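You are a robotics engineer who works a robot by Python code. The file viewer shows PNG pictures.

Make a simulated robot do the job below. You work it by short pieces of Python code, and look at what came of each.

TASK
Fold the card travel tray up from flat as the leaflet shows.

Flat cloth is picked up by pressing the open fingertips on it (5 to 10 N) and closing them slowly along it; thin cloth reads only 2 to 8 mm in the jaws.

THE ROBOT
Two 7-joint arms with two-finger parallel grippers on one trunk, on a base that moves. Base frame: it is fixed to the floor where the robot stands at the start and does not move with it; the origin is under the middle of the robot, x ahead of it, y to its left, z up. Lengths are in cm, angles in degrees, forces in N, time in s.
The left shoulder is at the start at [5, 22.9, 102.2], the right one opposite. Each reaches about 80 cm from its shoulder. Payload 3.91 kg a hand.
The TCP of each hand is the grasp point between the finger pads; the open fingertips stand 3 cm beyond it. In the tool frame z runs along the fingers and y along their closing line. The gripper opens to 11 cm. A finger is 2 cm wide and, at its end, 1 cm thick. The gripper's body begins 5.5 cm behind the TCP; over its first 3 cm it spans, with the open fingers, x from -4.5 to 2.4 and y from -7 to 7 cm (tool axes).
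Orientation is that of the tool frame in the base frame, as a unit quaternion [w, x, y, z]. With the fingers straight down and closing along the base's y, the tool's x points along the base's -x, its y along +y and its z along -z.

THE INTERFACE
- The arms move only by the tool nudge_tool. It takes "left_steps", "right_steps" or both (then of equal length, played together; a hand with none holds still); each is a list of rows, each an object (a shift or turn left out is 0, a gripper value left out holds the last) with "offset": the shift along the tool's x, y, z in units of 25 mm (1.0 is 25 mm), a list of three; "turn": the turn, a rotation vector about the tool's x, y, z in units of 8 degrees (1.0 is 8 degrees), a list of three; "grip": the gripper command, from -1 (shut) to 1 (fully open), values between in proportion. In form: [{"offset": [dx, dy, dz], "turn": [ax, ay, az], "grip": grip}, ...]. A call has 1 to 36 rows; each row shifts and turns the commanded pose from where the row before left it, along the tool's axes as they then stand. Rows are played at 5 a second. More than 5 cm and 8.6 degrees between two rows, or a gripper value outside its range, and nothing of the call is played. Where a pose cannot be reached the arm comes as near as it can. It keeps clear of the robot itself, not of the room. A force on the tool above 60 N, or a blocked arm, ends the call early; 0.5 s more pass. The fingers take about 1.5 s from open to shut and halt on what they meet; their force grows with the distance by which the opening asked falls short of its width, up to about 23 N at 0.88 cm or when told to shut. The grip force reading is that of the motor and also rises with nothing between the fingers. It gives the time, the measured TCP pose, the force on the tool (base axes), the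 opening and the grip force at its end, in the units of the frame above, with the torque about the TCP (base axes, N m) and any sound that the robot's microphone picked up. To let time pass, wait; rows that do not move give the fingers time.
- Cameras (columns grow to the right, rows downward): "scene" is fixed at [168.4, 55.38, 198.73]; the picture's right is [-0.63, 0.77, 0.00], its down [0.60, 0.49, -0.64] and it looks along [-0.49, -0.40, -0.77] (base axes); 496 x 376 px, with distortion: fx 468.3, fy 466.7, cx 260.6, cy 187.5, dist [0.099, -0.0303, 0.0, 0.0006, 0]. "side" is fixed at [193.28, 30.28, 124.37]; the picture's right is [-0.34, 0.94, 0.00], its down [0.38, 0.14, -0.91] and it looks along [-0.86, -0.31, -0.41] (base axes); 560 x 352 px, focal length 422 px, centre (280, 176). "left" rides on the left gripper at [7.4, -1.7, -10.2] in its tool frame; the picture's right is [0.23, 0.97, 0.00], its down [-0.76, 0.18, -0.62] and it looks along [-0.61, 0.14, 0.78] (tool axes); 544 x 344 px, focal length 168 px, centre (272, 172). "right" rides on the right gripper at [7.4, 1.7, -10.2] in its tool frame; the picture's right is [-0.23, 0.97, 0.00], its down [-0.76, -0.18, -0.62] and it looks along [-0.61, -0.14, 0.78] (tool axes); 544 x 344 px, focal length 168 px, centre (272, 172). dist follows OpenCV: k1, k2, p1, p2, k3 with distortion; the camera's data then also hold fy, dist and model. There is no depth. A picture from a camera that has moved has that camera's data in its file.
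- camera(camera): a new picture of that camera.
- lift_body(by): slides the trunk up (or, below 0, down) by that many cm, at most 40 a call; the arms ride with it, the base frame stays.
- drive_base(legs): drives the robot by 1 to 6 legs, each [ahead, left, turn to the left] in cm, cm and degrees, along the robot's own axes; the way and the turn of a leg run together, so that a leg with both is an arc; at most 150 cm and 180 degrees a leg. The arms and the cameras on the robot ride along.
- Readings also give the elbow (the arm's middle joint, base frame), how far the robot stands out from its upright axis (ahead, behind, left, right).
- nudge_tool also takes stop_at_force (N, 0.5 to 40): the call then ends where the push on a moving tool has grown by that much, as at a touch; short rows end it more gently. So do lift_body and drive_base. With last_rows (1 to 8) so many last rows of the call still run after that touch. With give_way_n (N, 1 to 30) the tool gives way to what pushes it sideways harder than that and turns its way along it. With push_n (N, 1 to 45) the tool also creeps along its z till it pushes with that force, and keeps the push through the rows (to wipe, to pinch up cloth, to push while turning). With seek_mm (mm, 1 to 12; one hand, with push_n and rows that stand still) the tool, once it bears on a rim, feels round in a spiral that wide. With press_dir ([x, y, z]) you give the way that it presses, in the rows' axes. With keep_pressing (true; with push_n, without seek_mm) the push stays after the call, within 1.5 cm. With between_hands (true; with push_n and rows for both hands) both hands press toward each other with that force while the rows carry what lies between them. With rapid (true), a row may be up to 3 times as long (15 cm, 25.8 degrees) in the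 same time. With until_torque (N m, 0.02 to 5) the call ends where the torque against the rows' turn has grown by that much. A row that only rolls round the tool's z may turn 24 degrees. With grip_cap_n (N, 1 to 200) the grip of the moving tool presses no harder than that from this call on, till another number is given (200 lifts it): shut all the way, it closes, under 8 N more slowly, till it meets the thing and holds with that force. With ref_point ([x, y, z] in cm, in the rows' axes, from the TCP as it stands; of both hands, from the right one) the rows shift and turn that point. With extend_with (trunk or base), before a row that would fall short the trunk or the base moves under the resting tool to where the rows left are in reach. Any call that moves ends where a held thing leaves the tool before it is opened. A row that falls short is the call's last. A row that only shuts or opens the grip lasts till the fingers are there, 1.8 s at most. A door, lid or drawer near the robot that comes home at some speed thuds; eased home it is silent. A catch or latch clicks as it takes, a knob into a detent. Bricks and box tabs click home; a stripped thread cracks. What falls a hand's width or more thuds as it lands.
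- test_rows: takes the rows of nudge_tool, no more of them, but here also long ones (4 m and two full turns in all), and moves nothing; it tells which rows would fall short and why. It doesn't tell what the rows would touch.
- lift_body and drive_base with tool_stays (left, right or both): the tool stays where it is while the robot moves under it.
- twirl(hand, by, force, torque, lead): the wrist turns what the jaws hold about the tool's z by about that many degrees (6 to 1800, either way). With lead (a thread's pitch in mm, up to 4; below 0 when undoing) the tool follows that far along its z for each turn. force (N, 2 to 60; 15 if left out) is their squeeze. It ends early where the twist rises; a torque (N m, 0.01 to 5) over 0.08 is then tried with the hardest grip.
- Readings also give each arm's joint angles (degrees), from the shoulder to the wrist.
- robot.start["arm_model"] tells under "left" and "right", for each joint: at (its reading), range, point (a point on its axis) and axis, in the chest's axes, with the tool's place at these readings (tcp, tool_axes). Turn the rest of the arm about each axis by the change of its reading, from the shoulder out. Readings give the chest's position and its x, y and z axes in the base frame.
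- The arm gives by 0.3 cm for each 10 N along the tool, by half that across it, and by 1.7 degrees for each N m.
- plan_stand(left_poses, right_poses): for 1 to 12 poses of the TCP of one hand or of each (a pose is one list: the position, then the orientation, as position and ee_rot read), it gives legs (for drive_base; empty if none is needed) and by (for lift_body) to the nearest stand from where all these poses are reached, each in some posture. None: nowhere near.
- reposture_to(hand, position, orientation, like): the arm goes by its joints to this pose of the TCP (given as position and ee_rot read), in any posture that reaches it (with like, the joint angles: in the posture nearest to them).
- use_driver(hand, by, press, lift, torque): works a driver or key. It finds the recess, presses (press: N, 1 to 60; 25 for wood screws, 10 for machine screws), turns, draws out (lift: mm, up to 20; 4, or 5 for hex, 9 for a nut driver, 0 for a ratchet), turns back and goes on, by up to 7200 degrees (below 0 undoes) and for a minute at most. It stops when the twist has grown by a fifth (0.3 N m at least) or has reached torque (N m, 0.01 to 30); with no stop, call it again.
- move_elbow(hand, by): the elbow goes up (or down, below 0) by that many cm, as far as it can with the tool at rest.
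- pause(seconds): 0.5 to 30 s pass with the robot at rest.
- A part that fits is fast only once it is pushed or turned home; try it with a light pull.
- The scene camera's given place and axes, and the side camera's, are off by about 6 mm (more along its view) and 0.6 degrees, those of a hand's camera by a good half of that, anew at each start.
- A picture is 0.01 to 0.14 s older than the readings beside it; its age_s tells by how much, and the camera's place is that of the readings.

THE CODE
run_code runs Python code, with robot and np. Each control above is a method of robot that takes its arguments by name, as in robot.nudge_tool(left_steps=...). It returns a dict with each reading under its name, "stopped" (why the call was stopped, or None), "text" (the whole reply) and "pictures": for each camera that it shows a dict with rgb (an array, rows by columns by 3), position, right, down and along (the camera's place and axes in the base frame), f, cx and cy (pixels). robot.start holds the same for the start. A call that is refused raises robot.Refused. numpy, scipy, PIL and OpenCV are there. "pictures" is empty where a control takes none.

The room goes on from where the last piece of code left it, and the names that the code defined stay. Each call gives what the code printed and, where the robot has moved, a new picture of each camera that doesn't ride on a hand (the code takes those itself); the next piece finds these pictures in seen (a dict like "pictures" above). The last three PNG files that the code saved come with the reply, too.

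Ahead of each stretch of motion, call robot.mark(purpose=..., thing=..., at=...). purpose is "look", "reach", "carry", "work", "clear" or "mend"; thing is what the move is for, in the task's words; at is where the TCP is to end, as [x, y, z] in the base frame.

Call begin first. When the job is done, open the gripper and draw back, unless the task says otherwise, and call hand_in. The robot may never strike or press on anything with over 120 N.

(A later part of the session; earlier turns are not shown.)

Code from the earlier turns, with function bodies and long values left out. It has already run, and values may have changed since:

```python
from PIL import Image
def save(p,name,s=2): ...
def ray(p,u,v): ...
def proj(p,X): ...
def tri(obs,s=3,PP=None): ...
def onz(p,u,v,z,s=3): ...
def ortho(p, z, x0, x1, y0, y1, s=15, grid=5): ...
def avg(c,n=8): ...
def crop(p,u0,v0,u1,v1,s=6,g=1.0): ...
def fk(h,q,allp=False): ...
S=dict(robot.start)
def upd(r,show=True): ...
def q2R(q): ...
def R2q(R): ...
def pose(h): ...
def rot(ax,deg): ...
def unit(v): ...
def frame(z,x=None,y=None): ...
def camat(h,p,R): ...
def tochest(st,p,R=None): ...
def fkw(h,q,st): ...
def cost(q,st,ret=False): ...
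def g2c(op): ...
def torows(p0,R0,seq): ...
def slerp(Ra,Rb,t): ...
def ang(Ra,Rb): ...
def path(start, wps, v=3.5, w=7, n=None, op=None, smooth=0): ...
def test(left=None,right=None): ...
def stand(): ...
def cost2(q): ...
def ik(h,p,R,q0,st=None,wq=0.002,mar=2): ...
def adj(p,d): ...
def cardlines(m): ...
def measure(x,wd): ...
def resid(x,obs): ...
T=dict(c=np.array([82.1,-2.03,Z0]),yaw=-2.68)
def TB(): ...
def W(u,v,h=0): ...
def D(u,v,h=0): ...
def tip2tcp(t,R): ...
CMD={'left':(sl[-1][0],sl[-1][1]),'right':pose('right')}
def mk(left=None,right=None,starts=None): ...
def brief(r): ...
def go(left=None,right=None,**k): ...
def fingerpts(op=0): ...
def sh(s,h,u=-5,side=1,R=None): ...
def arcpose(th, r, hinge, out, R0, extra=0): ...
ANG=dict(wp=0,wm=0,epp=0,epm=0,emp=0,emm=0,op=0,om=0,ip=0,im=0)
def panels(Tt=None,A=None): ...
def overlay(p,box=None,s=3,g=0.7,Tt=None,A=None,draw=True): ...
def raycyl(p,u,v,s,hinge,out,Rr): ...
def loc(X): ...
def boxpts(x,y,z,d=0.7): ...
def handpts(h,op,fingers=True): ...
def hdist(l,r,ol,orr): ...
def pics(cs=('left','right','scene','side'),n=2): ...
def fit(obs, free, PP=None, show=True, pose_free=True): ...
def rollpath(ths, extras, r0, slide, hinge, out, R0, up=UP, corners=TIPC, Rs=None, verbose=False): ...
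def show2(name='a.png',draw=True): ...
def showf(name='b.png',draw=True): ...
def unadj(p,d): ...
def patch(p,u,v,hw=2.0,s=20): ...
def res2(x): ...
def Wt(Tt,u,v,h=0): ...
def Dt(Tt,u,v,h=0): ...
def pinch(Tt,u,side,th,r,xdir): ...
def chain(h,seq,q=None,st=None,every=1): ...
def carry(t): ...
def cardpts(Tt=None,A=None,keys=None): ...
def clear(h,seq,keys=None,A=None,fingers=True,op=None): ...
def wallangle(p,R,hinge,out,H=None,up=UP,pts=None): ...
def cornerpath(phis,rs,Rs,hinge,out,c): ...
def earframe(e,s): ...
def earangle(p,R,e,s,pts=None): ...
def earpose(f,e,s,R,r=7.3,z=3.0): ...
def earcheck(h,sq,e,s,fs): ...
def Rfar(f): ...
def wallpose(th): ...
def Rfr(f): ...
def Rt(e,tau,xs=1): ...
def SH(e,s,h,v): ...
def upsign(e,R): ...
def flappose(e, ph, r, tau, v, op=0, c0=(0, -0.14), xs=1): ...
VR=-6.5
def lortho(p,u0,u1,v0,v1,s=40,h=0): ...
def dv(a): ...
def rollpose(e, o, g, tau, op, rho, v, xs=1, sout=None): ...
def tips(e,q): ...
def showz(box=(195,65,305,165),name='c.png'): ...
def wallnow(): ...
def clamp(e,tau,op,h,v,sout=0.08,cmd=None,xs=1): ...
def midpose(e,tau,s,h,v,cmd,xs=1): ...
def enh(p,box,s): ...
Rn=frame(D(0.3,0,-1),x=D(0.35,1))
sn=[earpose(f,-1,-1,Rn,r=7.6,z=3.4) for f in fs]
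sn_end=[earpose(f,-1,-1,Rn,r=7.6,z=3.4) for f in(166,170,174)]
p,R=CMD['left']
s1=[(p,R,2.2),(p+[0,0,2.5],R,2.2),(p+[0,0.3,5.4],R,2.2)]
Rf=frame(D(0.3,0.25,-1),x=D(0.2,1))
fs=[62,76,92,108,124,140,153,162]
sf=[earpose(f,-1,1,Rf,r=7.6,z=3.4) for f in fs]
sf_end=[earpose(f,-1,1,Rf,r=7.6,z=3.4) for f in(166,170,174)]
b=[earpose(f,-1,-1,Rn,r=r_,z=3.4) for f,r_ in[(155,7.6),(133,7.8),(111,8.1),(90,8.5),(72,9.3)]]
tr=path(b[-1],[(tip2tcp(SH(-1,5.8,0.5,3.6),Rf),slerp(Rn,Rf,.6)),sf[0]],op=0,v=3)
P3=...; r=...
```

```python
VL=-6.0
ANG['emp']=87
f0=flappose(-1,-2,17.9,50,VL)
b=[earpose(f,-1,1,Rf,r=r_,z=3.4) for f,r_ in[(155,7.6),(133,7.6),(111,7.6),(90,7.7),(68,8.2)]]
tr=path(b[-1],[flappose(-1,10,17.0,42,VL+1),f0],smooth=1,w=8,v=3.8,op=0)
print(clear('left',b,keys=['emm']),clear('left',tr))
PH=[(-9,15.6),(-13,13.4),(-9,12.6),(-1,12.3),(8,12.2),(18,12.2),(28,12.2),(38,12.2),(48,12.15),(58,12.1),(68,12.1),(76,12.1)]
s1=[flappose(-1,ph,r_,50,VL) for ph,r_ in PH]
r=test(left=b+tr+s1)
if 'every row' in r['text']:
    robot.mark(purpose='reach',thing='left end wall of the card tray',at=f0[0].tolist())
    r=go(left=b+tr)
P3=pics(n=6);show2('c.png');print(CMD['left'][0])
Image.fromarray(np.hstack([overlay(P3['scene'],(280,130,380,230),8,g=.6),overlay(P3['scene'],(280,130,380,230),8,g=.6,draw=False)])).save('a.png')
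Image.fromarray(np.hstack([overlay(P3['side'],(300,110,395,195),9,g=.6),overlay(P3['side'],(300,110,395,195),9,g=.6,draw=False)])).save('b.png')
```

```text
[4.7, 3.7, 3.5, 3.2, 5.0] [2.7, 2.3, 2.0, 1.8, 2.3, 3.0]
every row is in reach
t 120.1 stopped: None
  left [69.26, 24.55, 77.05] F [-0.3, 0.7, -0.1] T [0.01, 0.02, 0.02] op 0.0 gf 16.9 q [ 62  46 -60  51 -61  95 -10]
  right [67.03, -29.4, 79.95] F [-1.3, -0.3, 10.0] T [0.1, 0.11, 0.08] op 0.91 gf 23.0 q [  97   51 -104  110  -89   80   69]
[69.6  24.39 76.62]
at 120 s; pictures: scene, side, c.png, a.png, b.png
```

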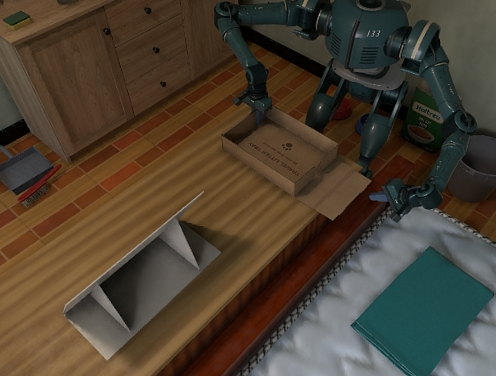

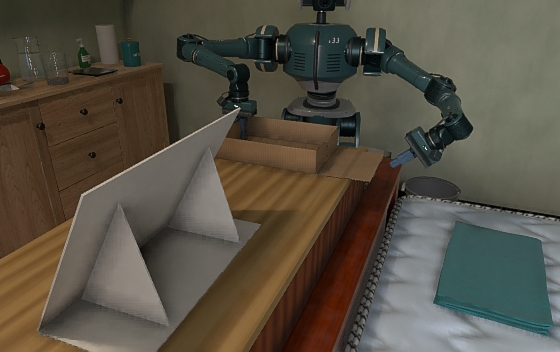

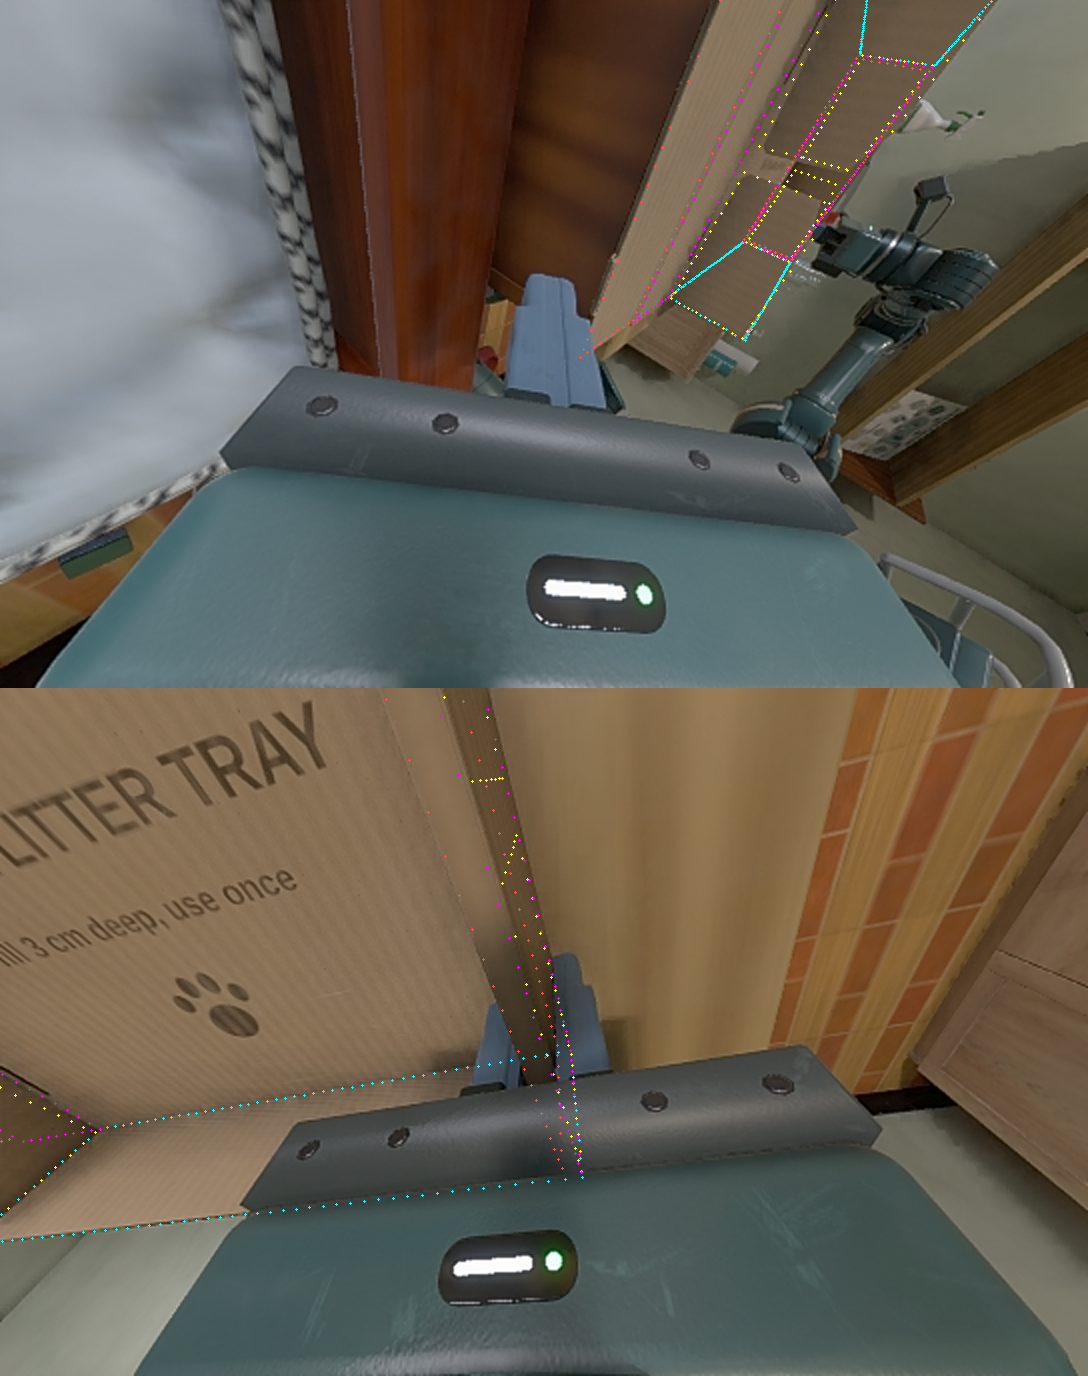

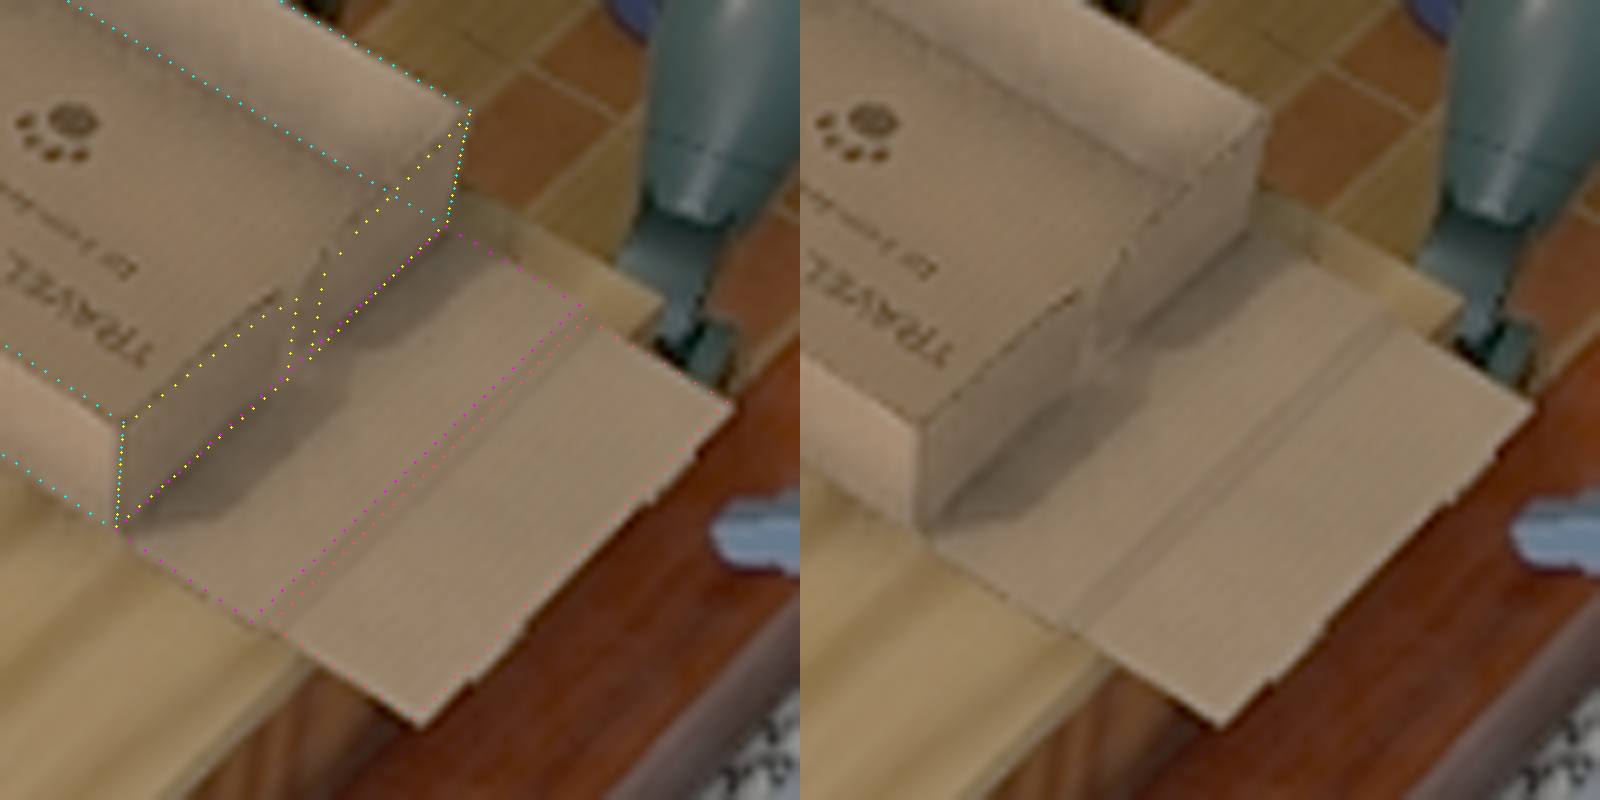

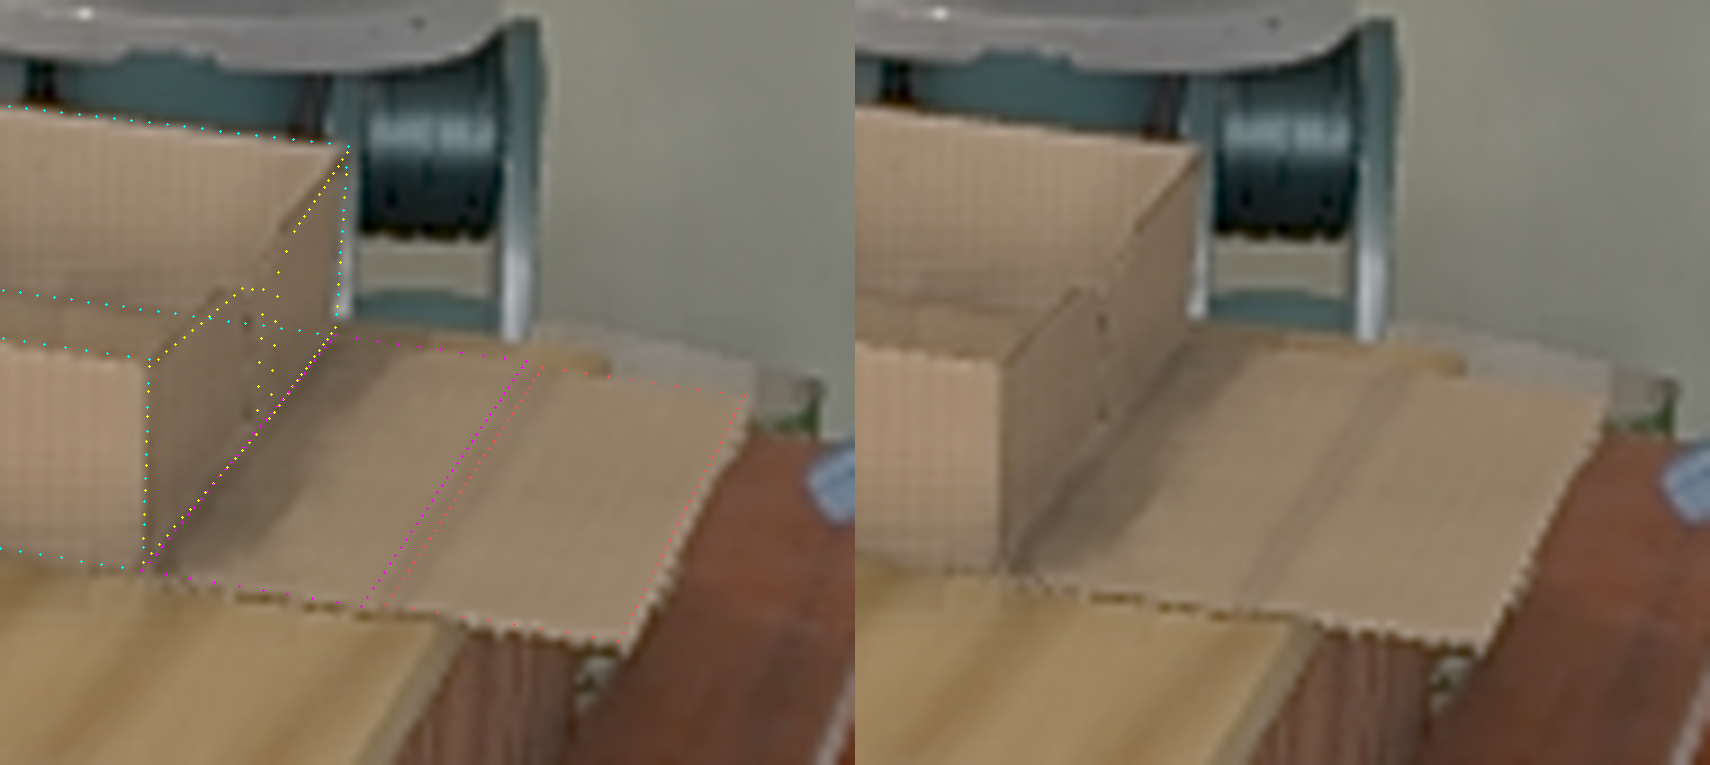

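```python
Tc_true=T['c'].copy();T['c']=W(-0.2,0)
CMD['left']=(0.5*(CMD['left'][0]+pose('left')[0]),CMD['left'][1])
PH=[(-9,15.4),(-13,13.2),(-9,12.4),(-1,12.1),(8,12),(18,12),(28,12),(38,12),(48,12),(58,12),(68,11.95),(76,11.9)]
s1=[flappose(-1,ph,r_,50,VL) for ph,r_ in PH]
L=[(75,21,49,0.0,4.0),(80,22,48,1.4,4.3),(85,23,46,2.4,4.55),(89,26,44,3.4,4.7),(90,33,41,4.4,4.7),(90,41,38,5.3,4.7),(90,50,35,5.9,4.7),(90,58,33,5.9,4.7)]
s2=[rollpose(-1,*l,VL) for l in L]
r=test(left=s1+s2)
if 'every row' in r['text']:
    robot.mark(purpose='work',thing='left end wall of the card tray',at=s2[-1][0].tolist())
    r=go(left=s1+s2)
ANG.update(om=90,im=58,emm=90,emp=90)
ZB=(270,115,380,215)
P3=pics(n=4);show2();showf();showz(ZB);print(CMD['left'][0],tips(-1,s2[-1]),tips(-1,(*pose('left'),S['left_opening'])))
```

```text
every row is in reach
t 124.3 stopped: None
  left [68.69, 3.71, 87.45] F [0.4, 3.9, 1.4] T [-0.06, -0.02, 0.02] op 5.88 gf 0.2 q [ 76  39 -68  89 -75  83  37]
  right [67.04, -29.37, 79.95] F [1.1, -0.5, 7.2] T [0.07, -0.11, -0.06] op 0.91 gf 23.1 q [  97   51 -104  110  -89   80   69]
[68.73  3.64 87.29] [-4.24 10.16  0.71  6.95] [-4.17 10.32  0.76  7.11]
at 124 s; pictures: scene, side, a.png, b.png, c.png
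```

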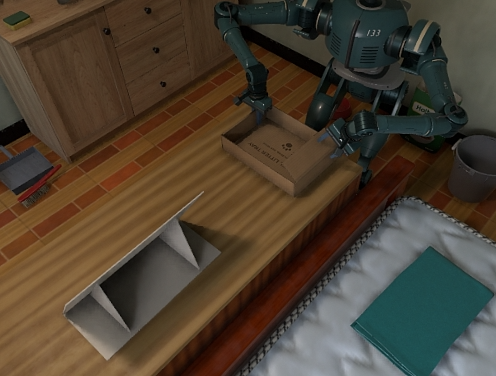

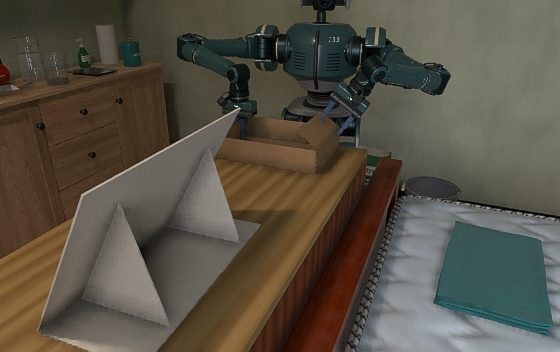

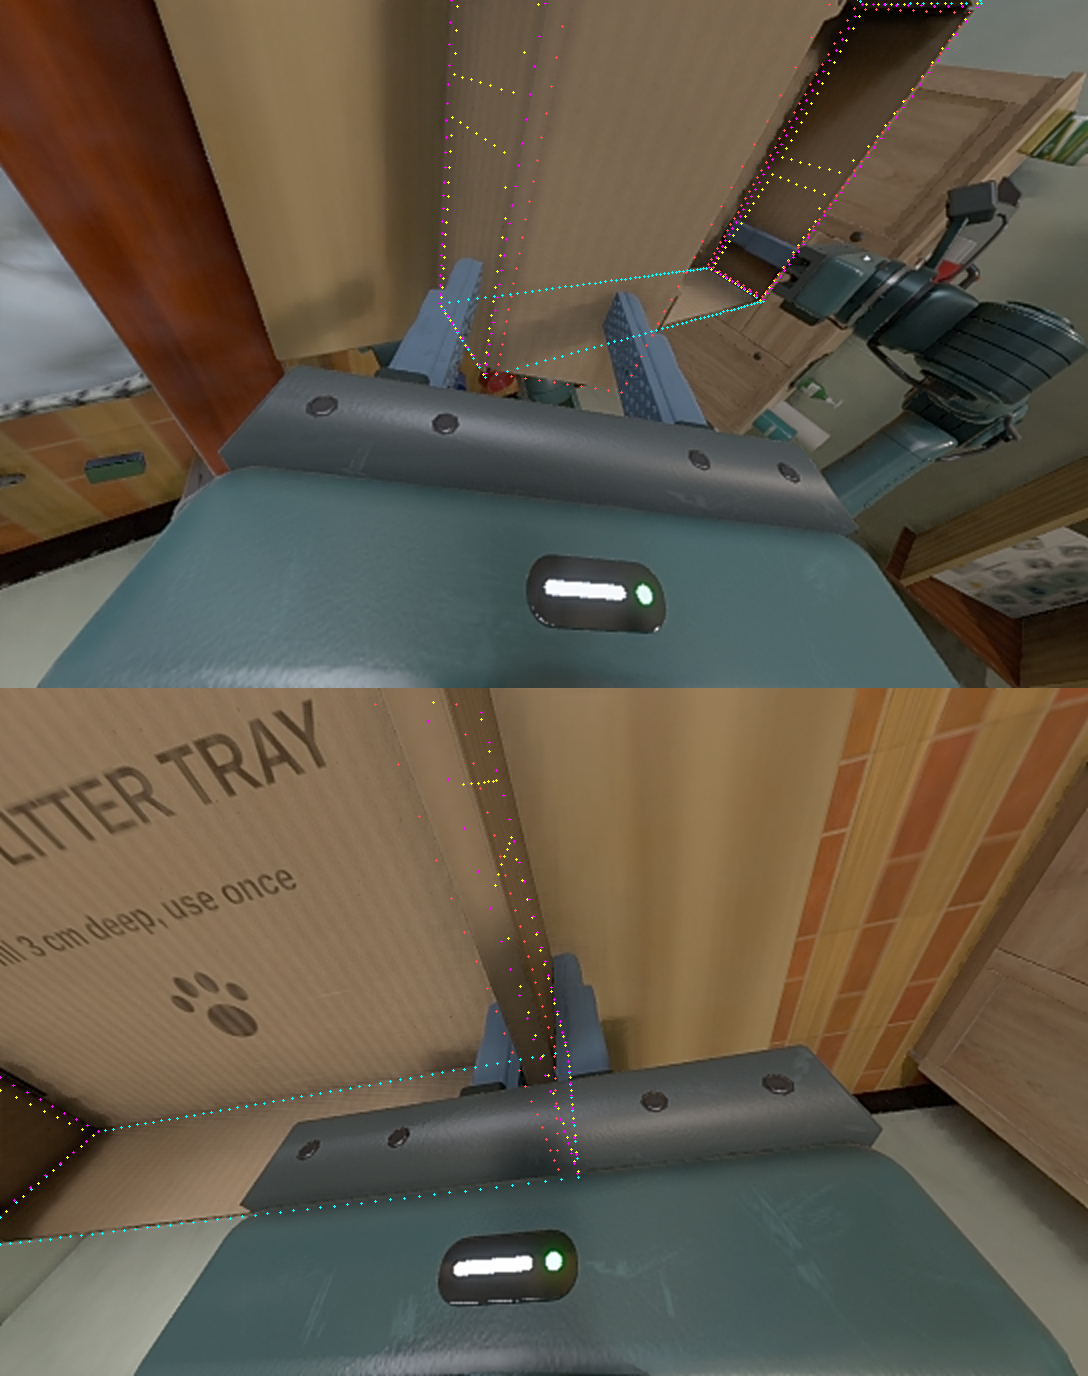

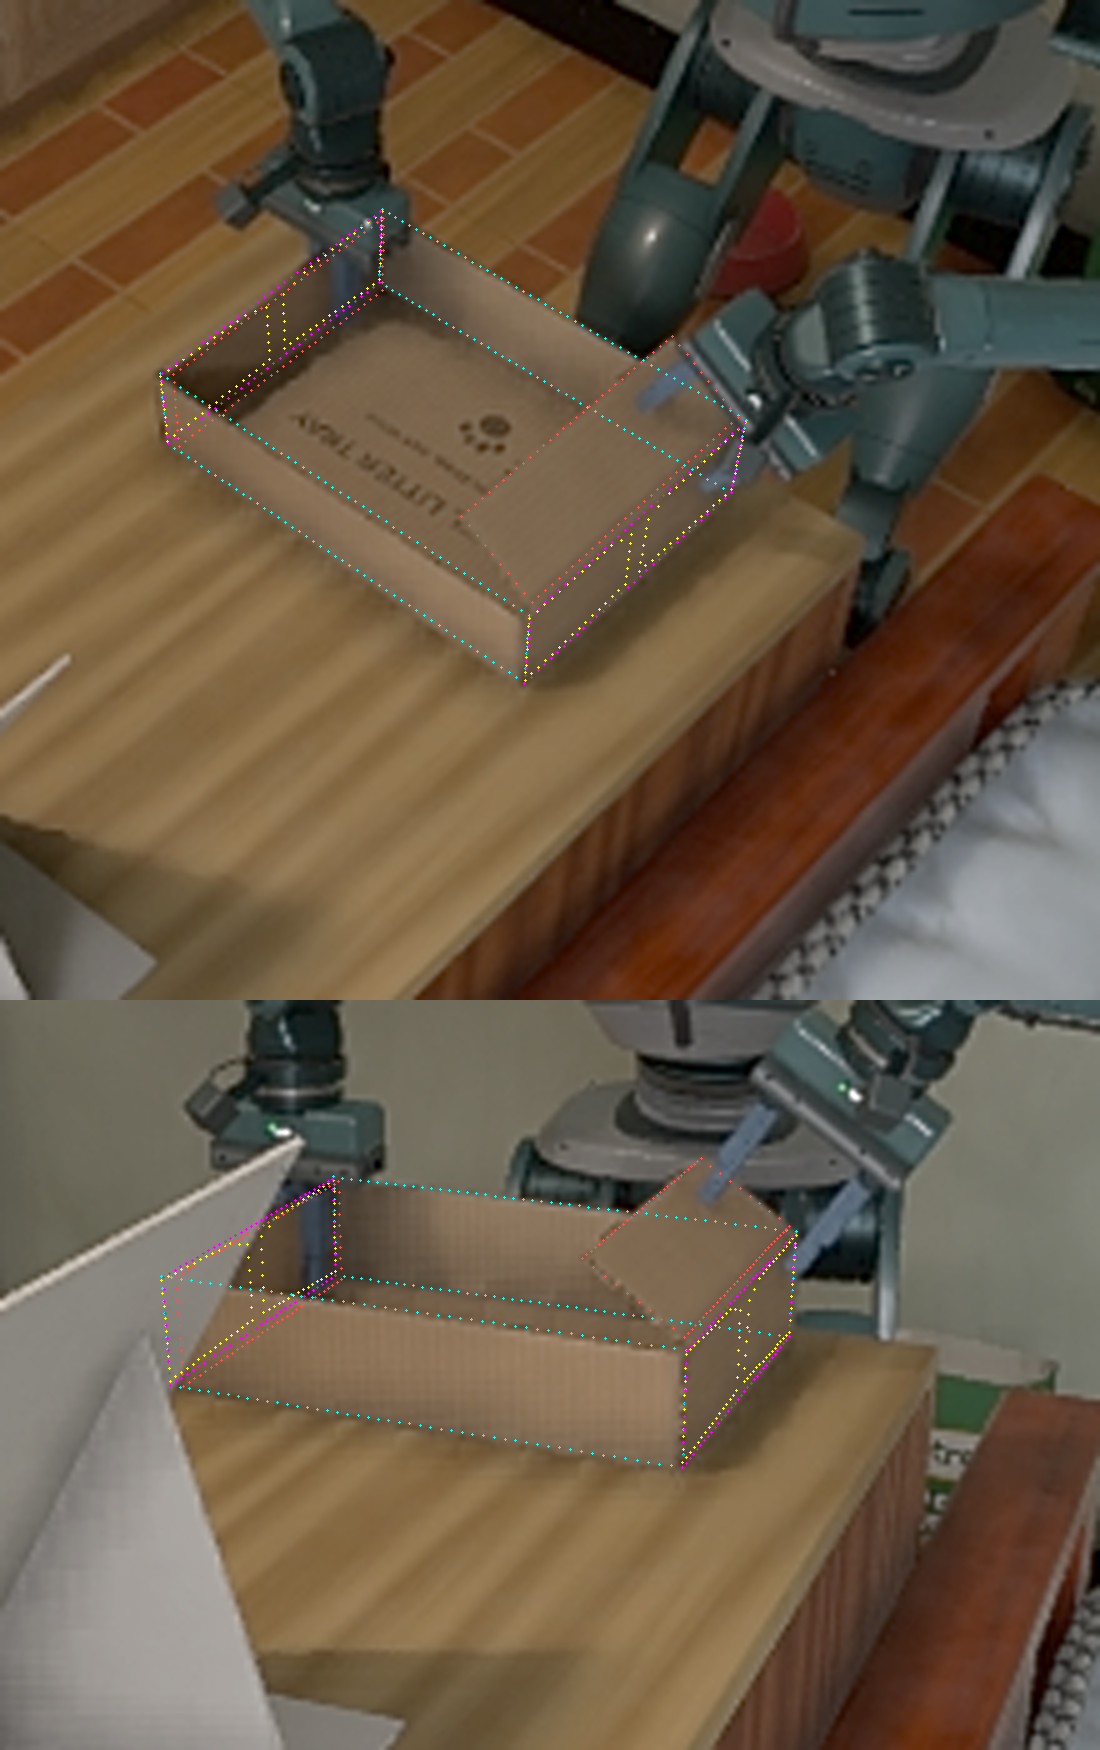

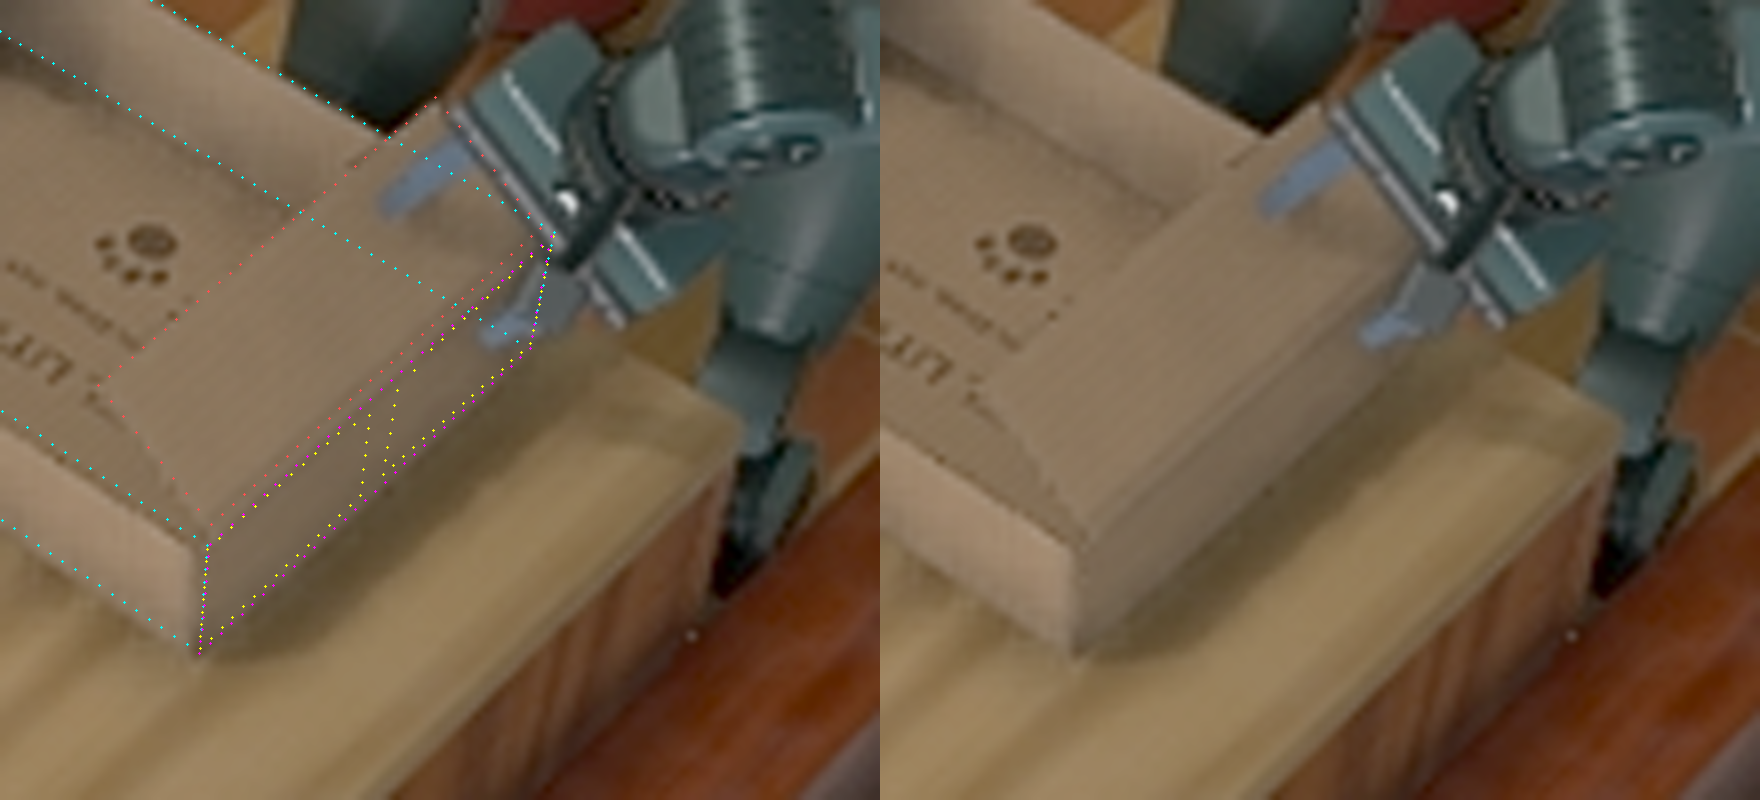

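```python
L=[(90,68,30,4.75,.5),(90,78,27.5,4.8,.35),(90,88,25,4.9,.25),(90,98,22,5.05,.2),(90,108,19,5.25,.18),(90,117,16,5.45,.18),(90,126,13,5.65,.18),(90,135,9.5,5.9,.18),(90,143,6,6.1,.18),(90,150,3,6.3,.18),(90,156,0,6.45,.18)]
s3=[rollpose(-1,o,g,tau,None,rho,VL,sout=so) for o,g,tau,rho,so in L]
[print(tips(-1,q),round(q[2],2)) for q in s3]
r=test(left=s3)
if 'every row' in r['text']:
    robot.mark(purpose='work',thing='inner wall at the left end of the card tray',at=s3[-1][0].tolist())
    r=go(left=s3)
ANG.update(im=156)
P3=pics(n=4);show2();showz(ZB);print(CMD['left'][0],tips(-1,(*pose('left'),S['left_opening'])))
```

```text
[-4.73  9.43  0.5   6.41] 6.04
[-5.09  8.62  0.35  5.79] 6.14
[-5.36  7.76  0.25  5.14] 6.19
[-5.53  6.84  0.2   4.53] 6.18
[-5.59  5.87  0.18  3.88] 6.1
[-5.5   4.97  0.18  3.34] 5.91
[-5.26  4.06  0.18  2.81] 5.58
[-4.9   3.15  0.18  2.3 ] 5.15
[-4.43  2.39  0.18  1.9 ] 4.63
[-3.93  1.75  0.18  1.53] 4.11
[-3.42  1.27  0.18  1.27] 3.6
every row is in reach
t 127.0 stopped: None
  left [68.72, 2.07, 80.89] F [1.4, 4.1, 5.8] T [-0.21, 0.03, -0.07] op 3.71 gf 4.2 q [ 83  26 -85  89 -97  92  52]
  right [67.04, -29.37, 79.95] F [0.8, -2.2, 6.9] T [0.06, -0.12, -0.02] op 0.91 gf 22.8 q [  97   51 -104  110  -89   80   69]
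[68.67  2.16 80.49] [-3.53  1.66  0.18  1.69]
at 127 s; pictures: scene, side, a.png, c.png
```

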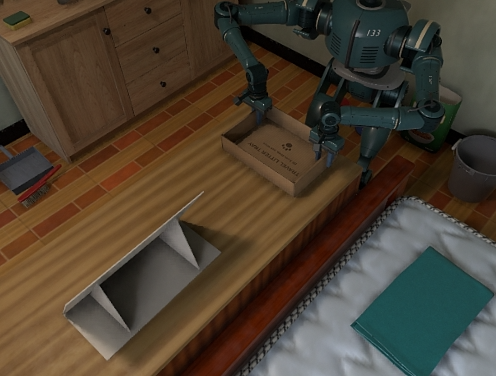

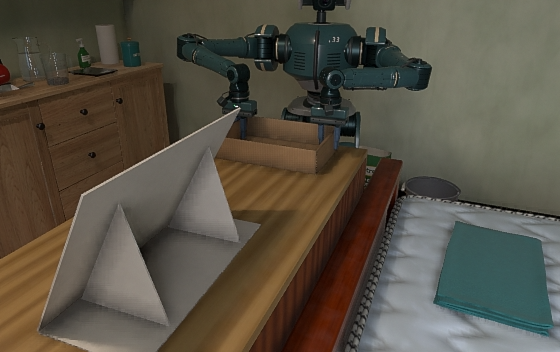

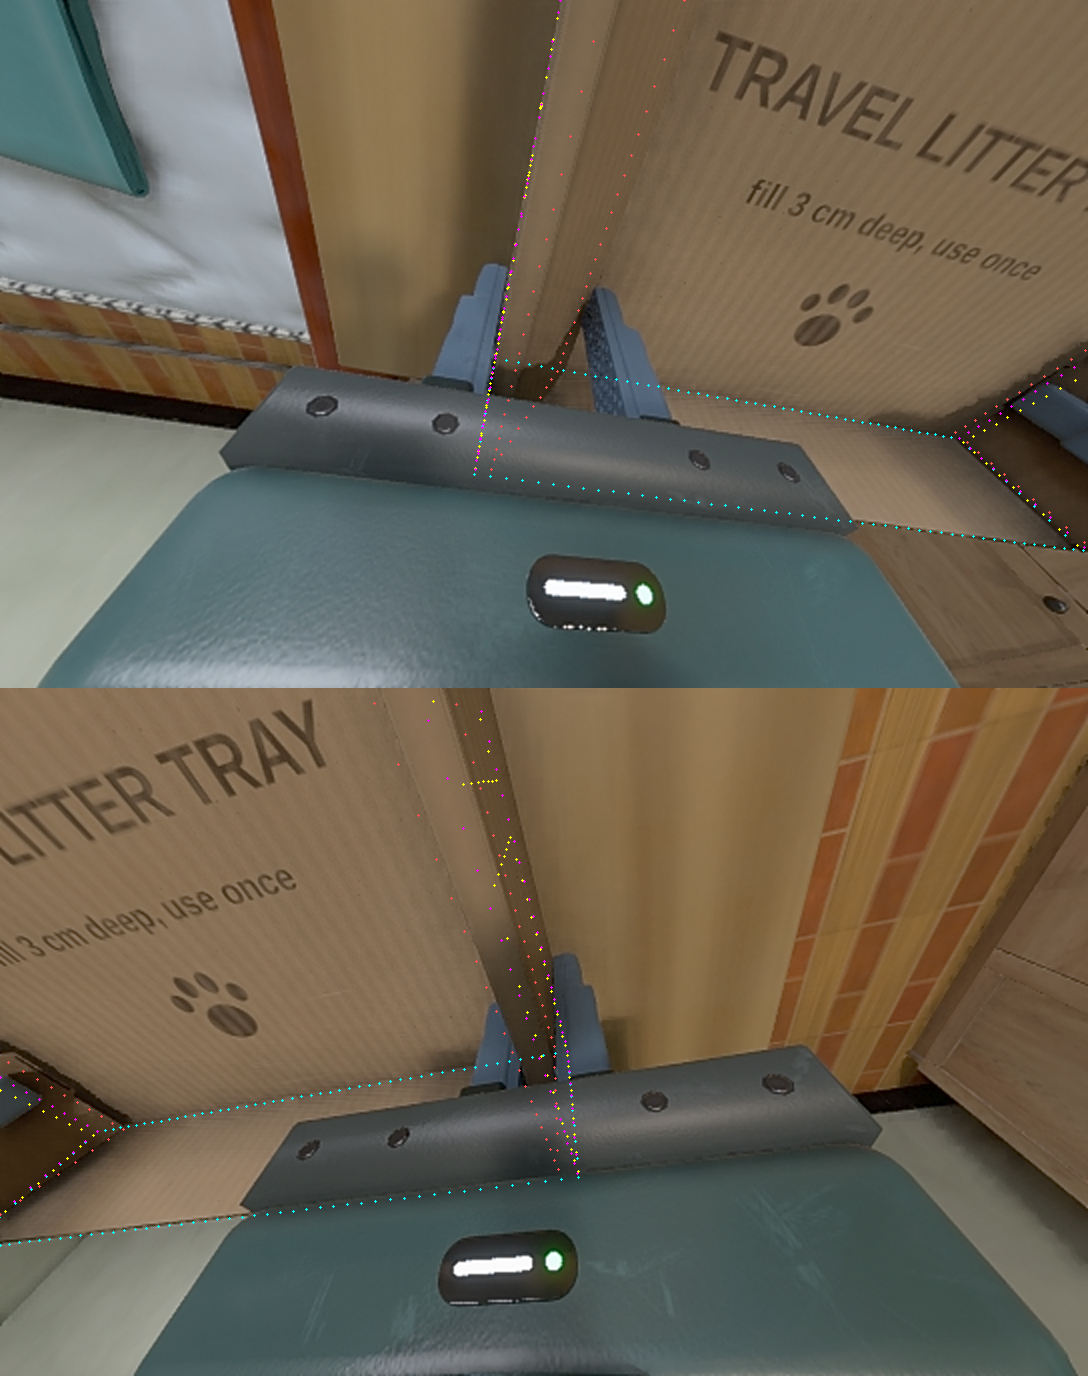

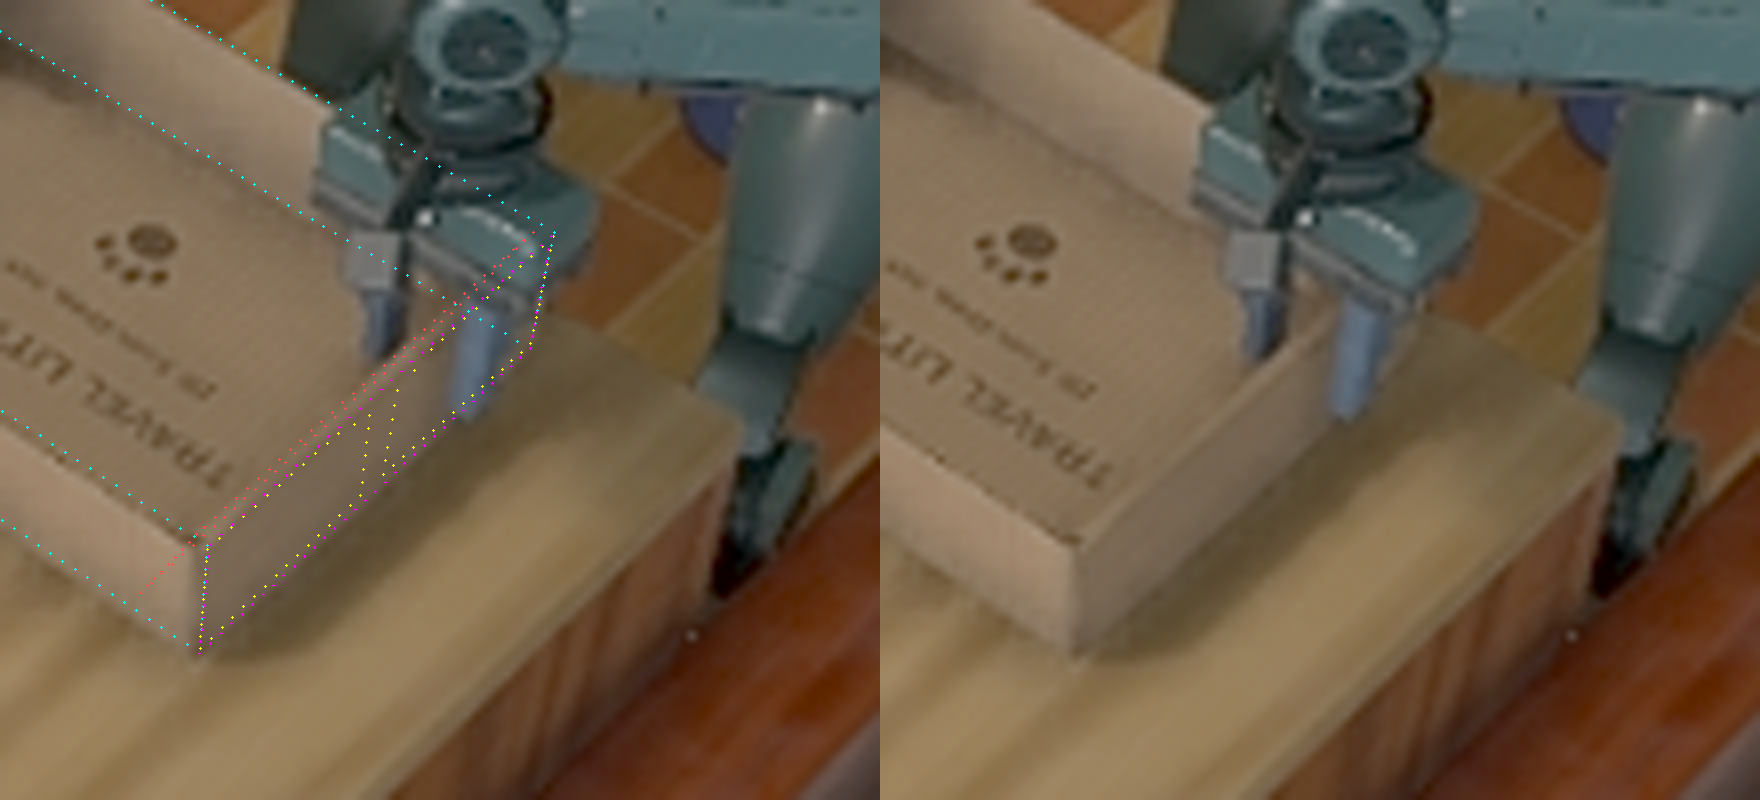

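```python
s4=[midpose(-1,0,-1.35,0.85,VL,3.25),midpose(-1,0,-1.15,0.55,VL,2.85),midpose(-1,1,-0.9,0.65,VL,0),midpose(-1,3.5,-0.55,1.0,VL,0),midpose(-1,6,-0.3,1.3,VL,0),midpose(-1,8,-0.15,1.5,VL,0)]
robot.mark(purpose='work',thing='tabs at the left end of the card tray',at=s4[-1][0].tolist())
r=go(left=s4+[s4[-1]])
print(CMD['left'][0],tips(-1,(*pose('left'),S['left_opening'])))
if not r['stopped'] and S['left_opening']<1.7:
    s5=[midpose(-1,5.5,-0.1,1.5,VL,0),midpose(-1,3.5,-0.05,1.45,VL,0),midpose(-1,1.5,-0.05,1.35,VL,0),midpose(-1,0,-0.05,1.2,VL,0)]
    r=go(left=s5+[s5[-1]])
    print(CMD['left'][0],tips(-1,(*pose('left'),S['left_opening'])))
ANG.update(im=180)
P3=pics(n=4);show2();showz(ZB)
```

```text
t 128.9 stopped: None
  left [68.74, 3.61, 80.55] F [-0.4, -4.8, -0.3] T [0.12, -0.02, -0.04] op 1.69 gf 21.1 q [ 80  32 -81  90 -93  88  47]
  right [66.9, -29.2, 79.88] F [0.0, 3.4, 6.9] T [0.07, -0.03, 0.05] op 0.91 gf 23.0 q [  97   51 -104  110  -89   80   69]
[68.75  4.04 80.69] [-1.41  1.47  0.27  1.24]
t 130.0 stopped: None
  left [68.79, 3.36, 80.76] F [-3.4, -4.0, 6.9] T [-0.51, -0.04, 0.04] op 1.63 gf 20.7 q [ 82  29 -84  89 -96  91  50]
  right [66.9, -29.2, 79.88] F [2.3, 3.2, 5.9] T [0.07, -0.03, -0.03] op 0.91 gf 23.4 q [  97   51 -104  110  -89   80   69]
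[68.74  3.72 80.42] [-1.29  1.56  0.34  1.52]
at 130 s; pictures: scene, side, a.png, c.png
```

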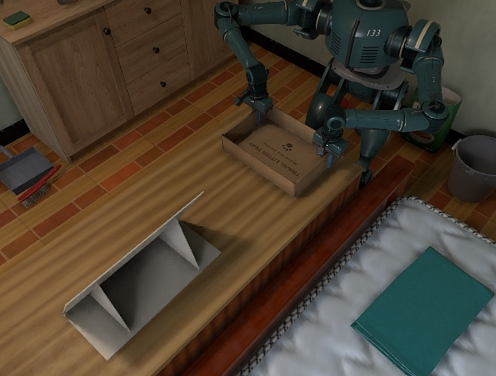

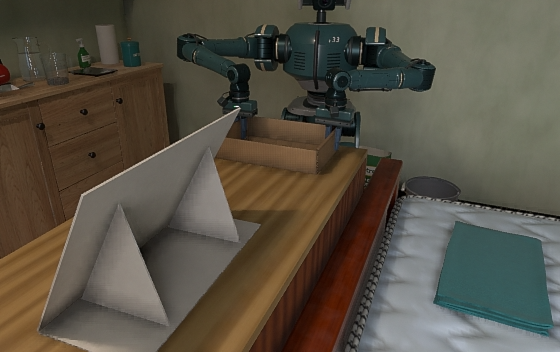

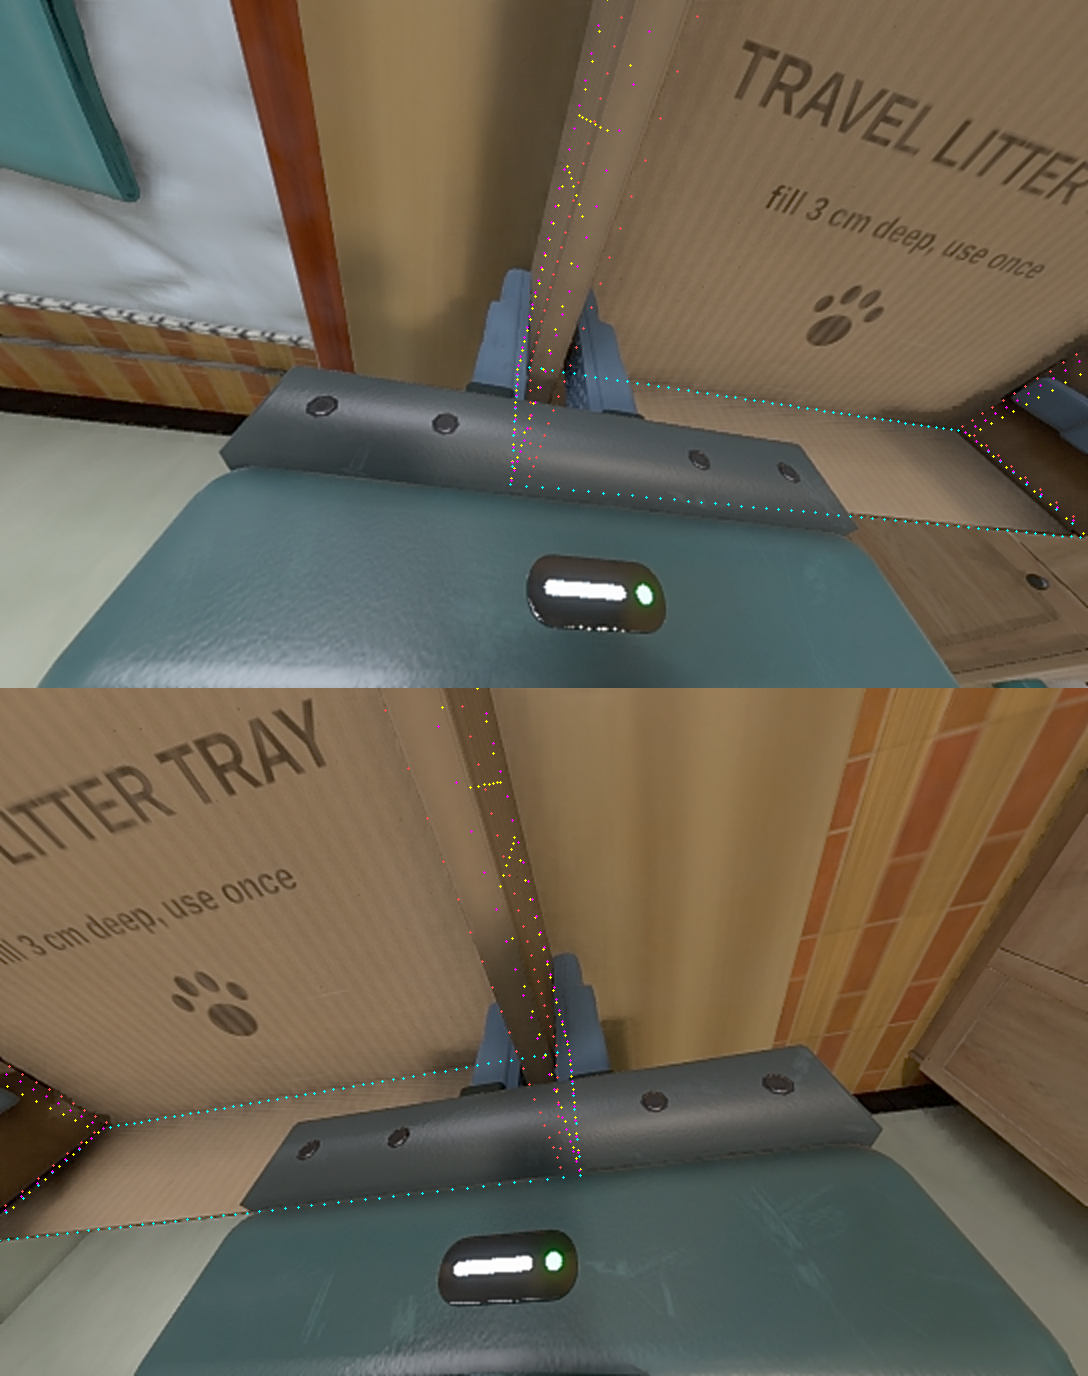

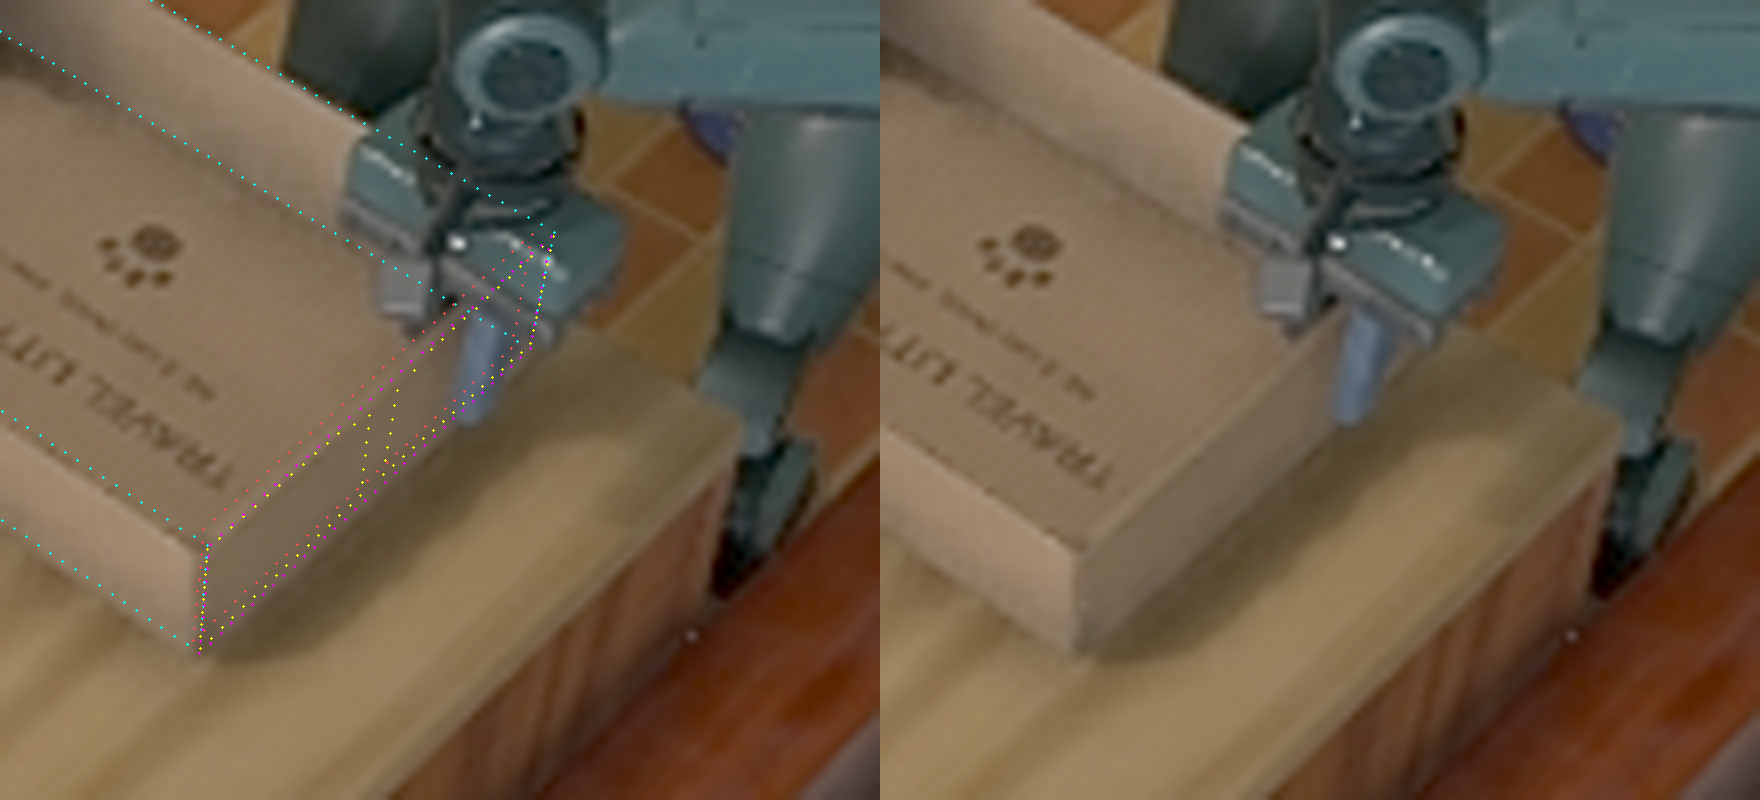

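```python
s6=[midpose(-1,0,-0.5,1.3,VL,2.6),midpose(-1,0,-0.9,1.1,VL,2.6),midpose(-1,0,-0.9,0.55,VL,2.6),midpose(-1,0,-0.85,0.4,VL,2.6),midpose(-1,0,-0.7,0.4,VL,0),midpose(-1,1,-0.5,0.5,VL,0),
    midpose(-1,3,-0.15,0.85,VL,0),midpose(-1,5,0.15,1.2,VL,0),midpose(-1,6.5,0.3,1.4,VL,0)]
r=go(left=s6+[s6[-1]]*2)
print(CMD['left'][0],tips(-1,(*pose('left'),S['left_opening'])))
```

```text
t 132.3 stopped: None
  left [68.78, 3.93, 80.04] F [0.2, -9.4, -6.2] T [1.54, -0.08, 0.02] op 1.32 gf 22.9 q [ 82  30 -85  90 -94  89  48]
  right [66.94, -29.06, 79.85] F [0.5, 8.3, 5.8] T [0.2, -0.04, 0.01] op 0.91 gf 23.1 q [  97   51 -104  110  -89   80   69]
  >> left_mean force: [-0.65, -9.78, -5.98]
  >> right_mean force: [0.67, 9.42, 5.99]
[68.77  4.41 80.6 ] [-0.69  0.87  0.62  0.78]
at 132 s; pictures: scene, side
```

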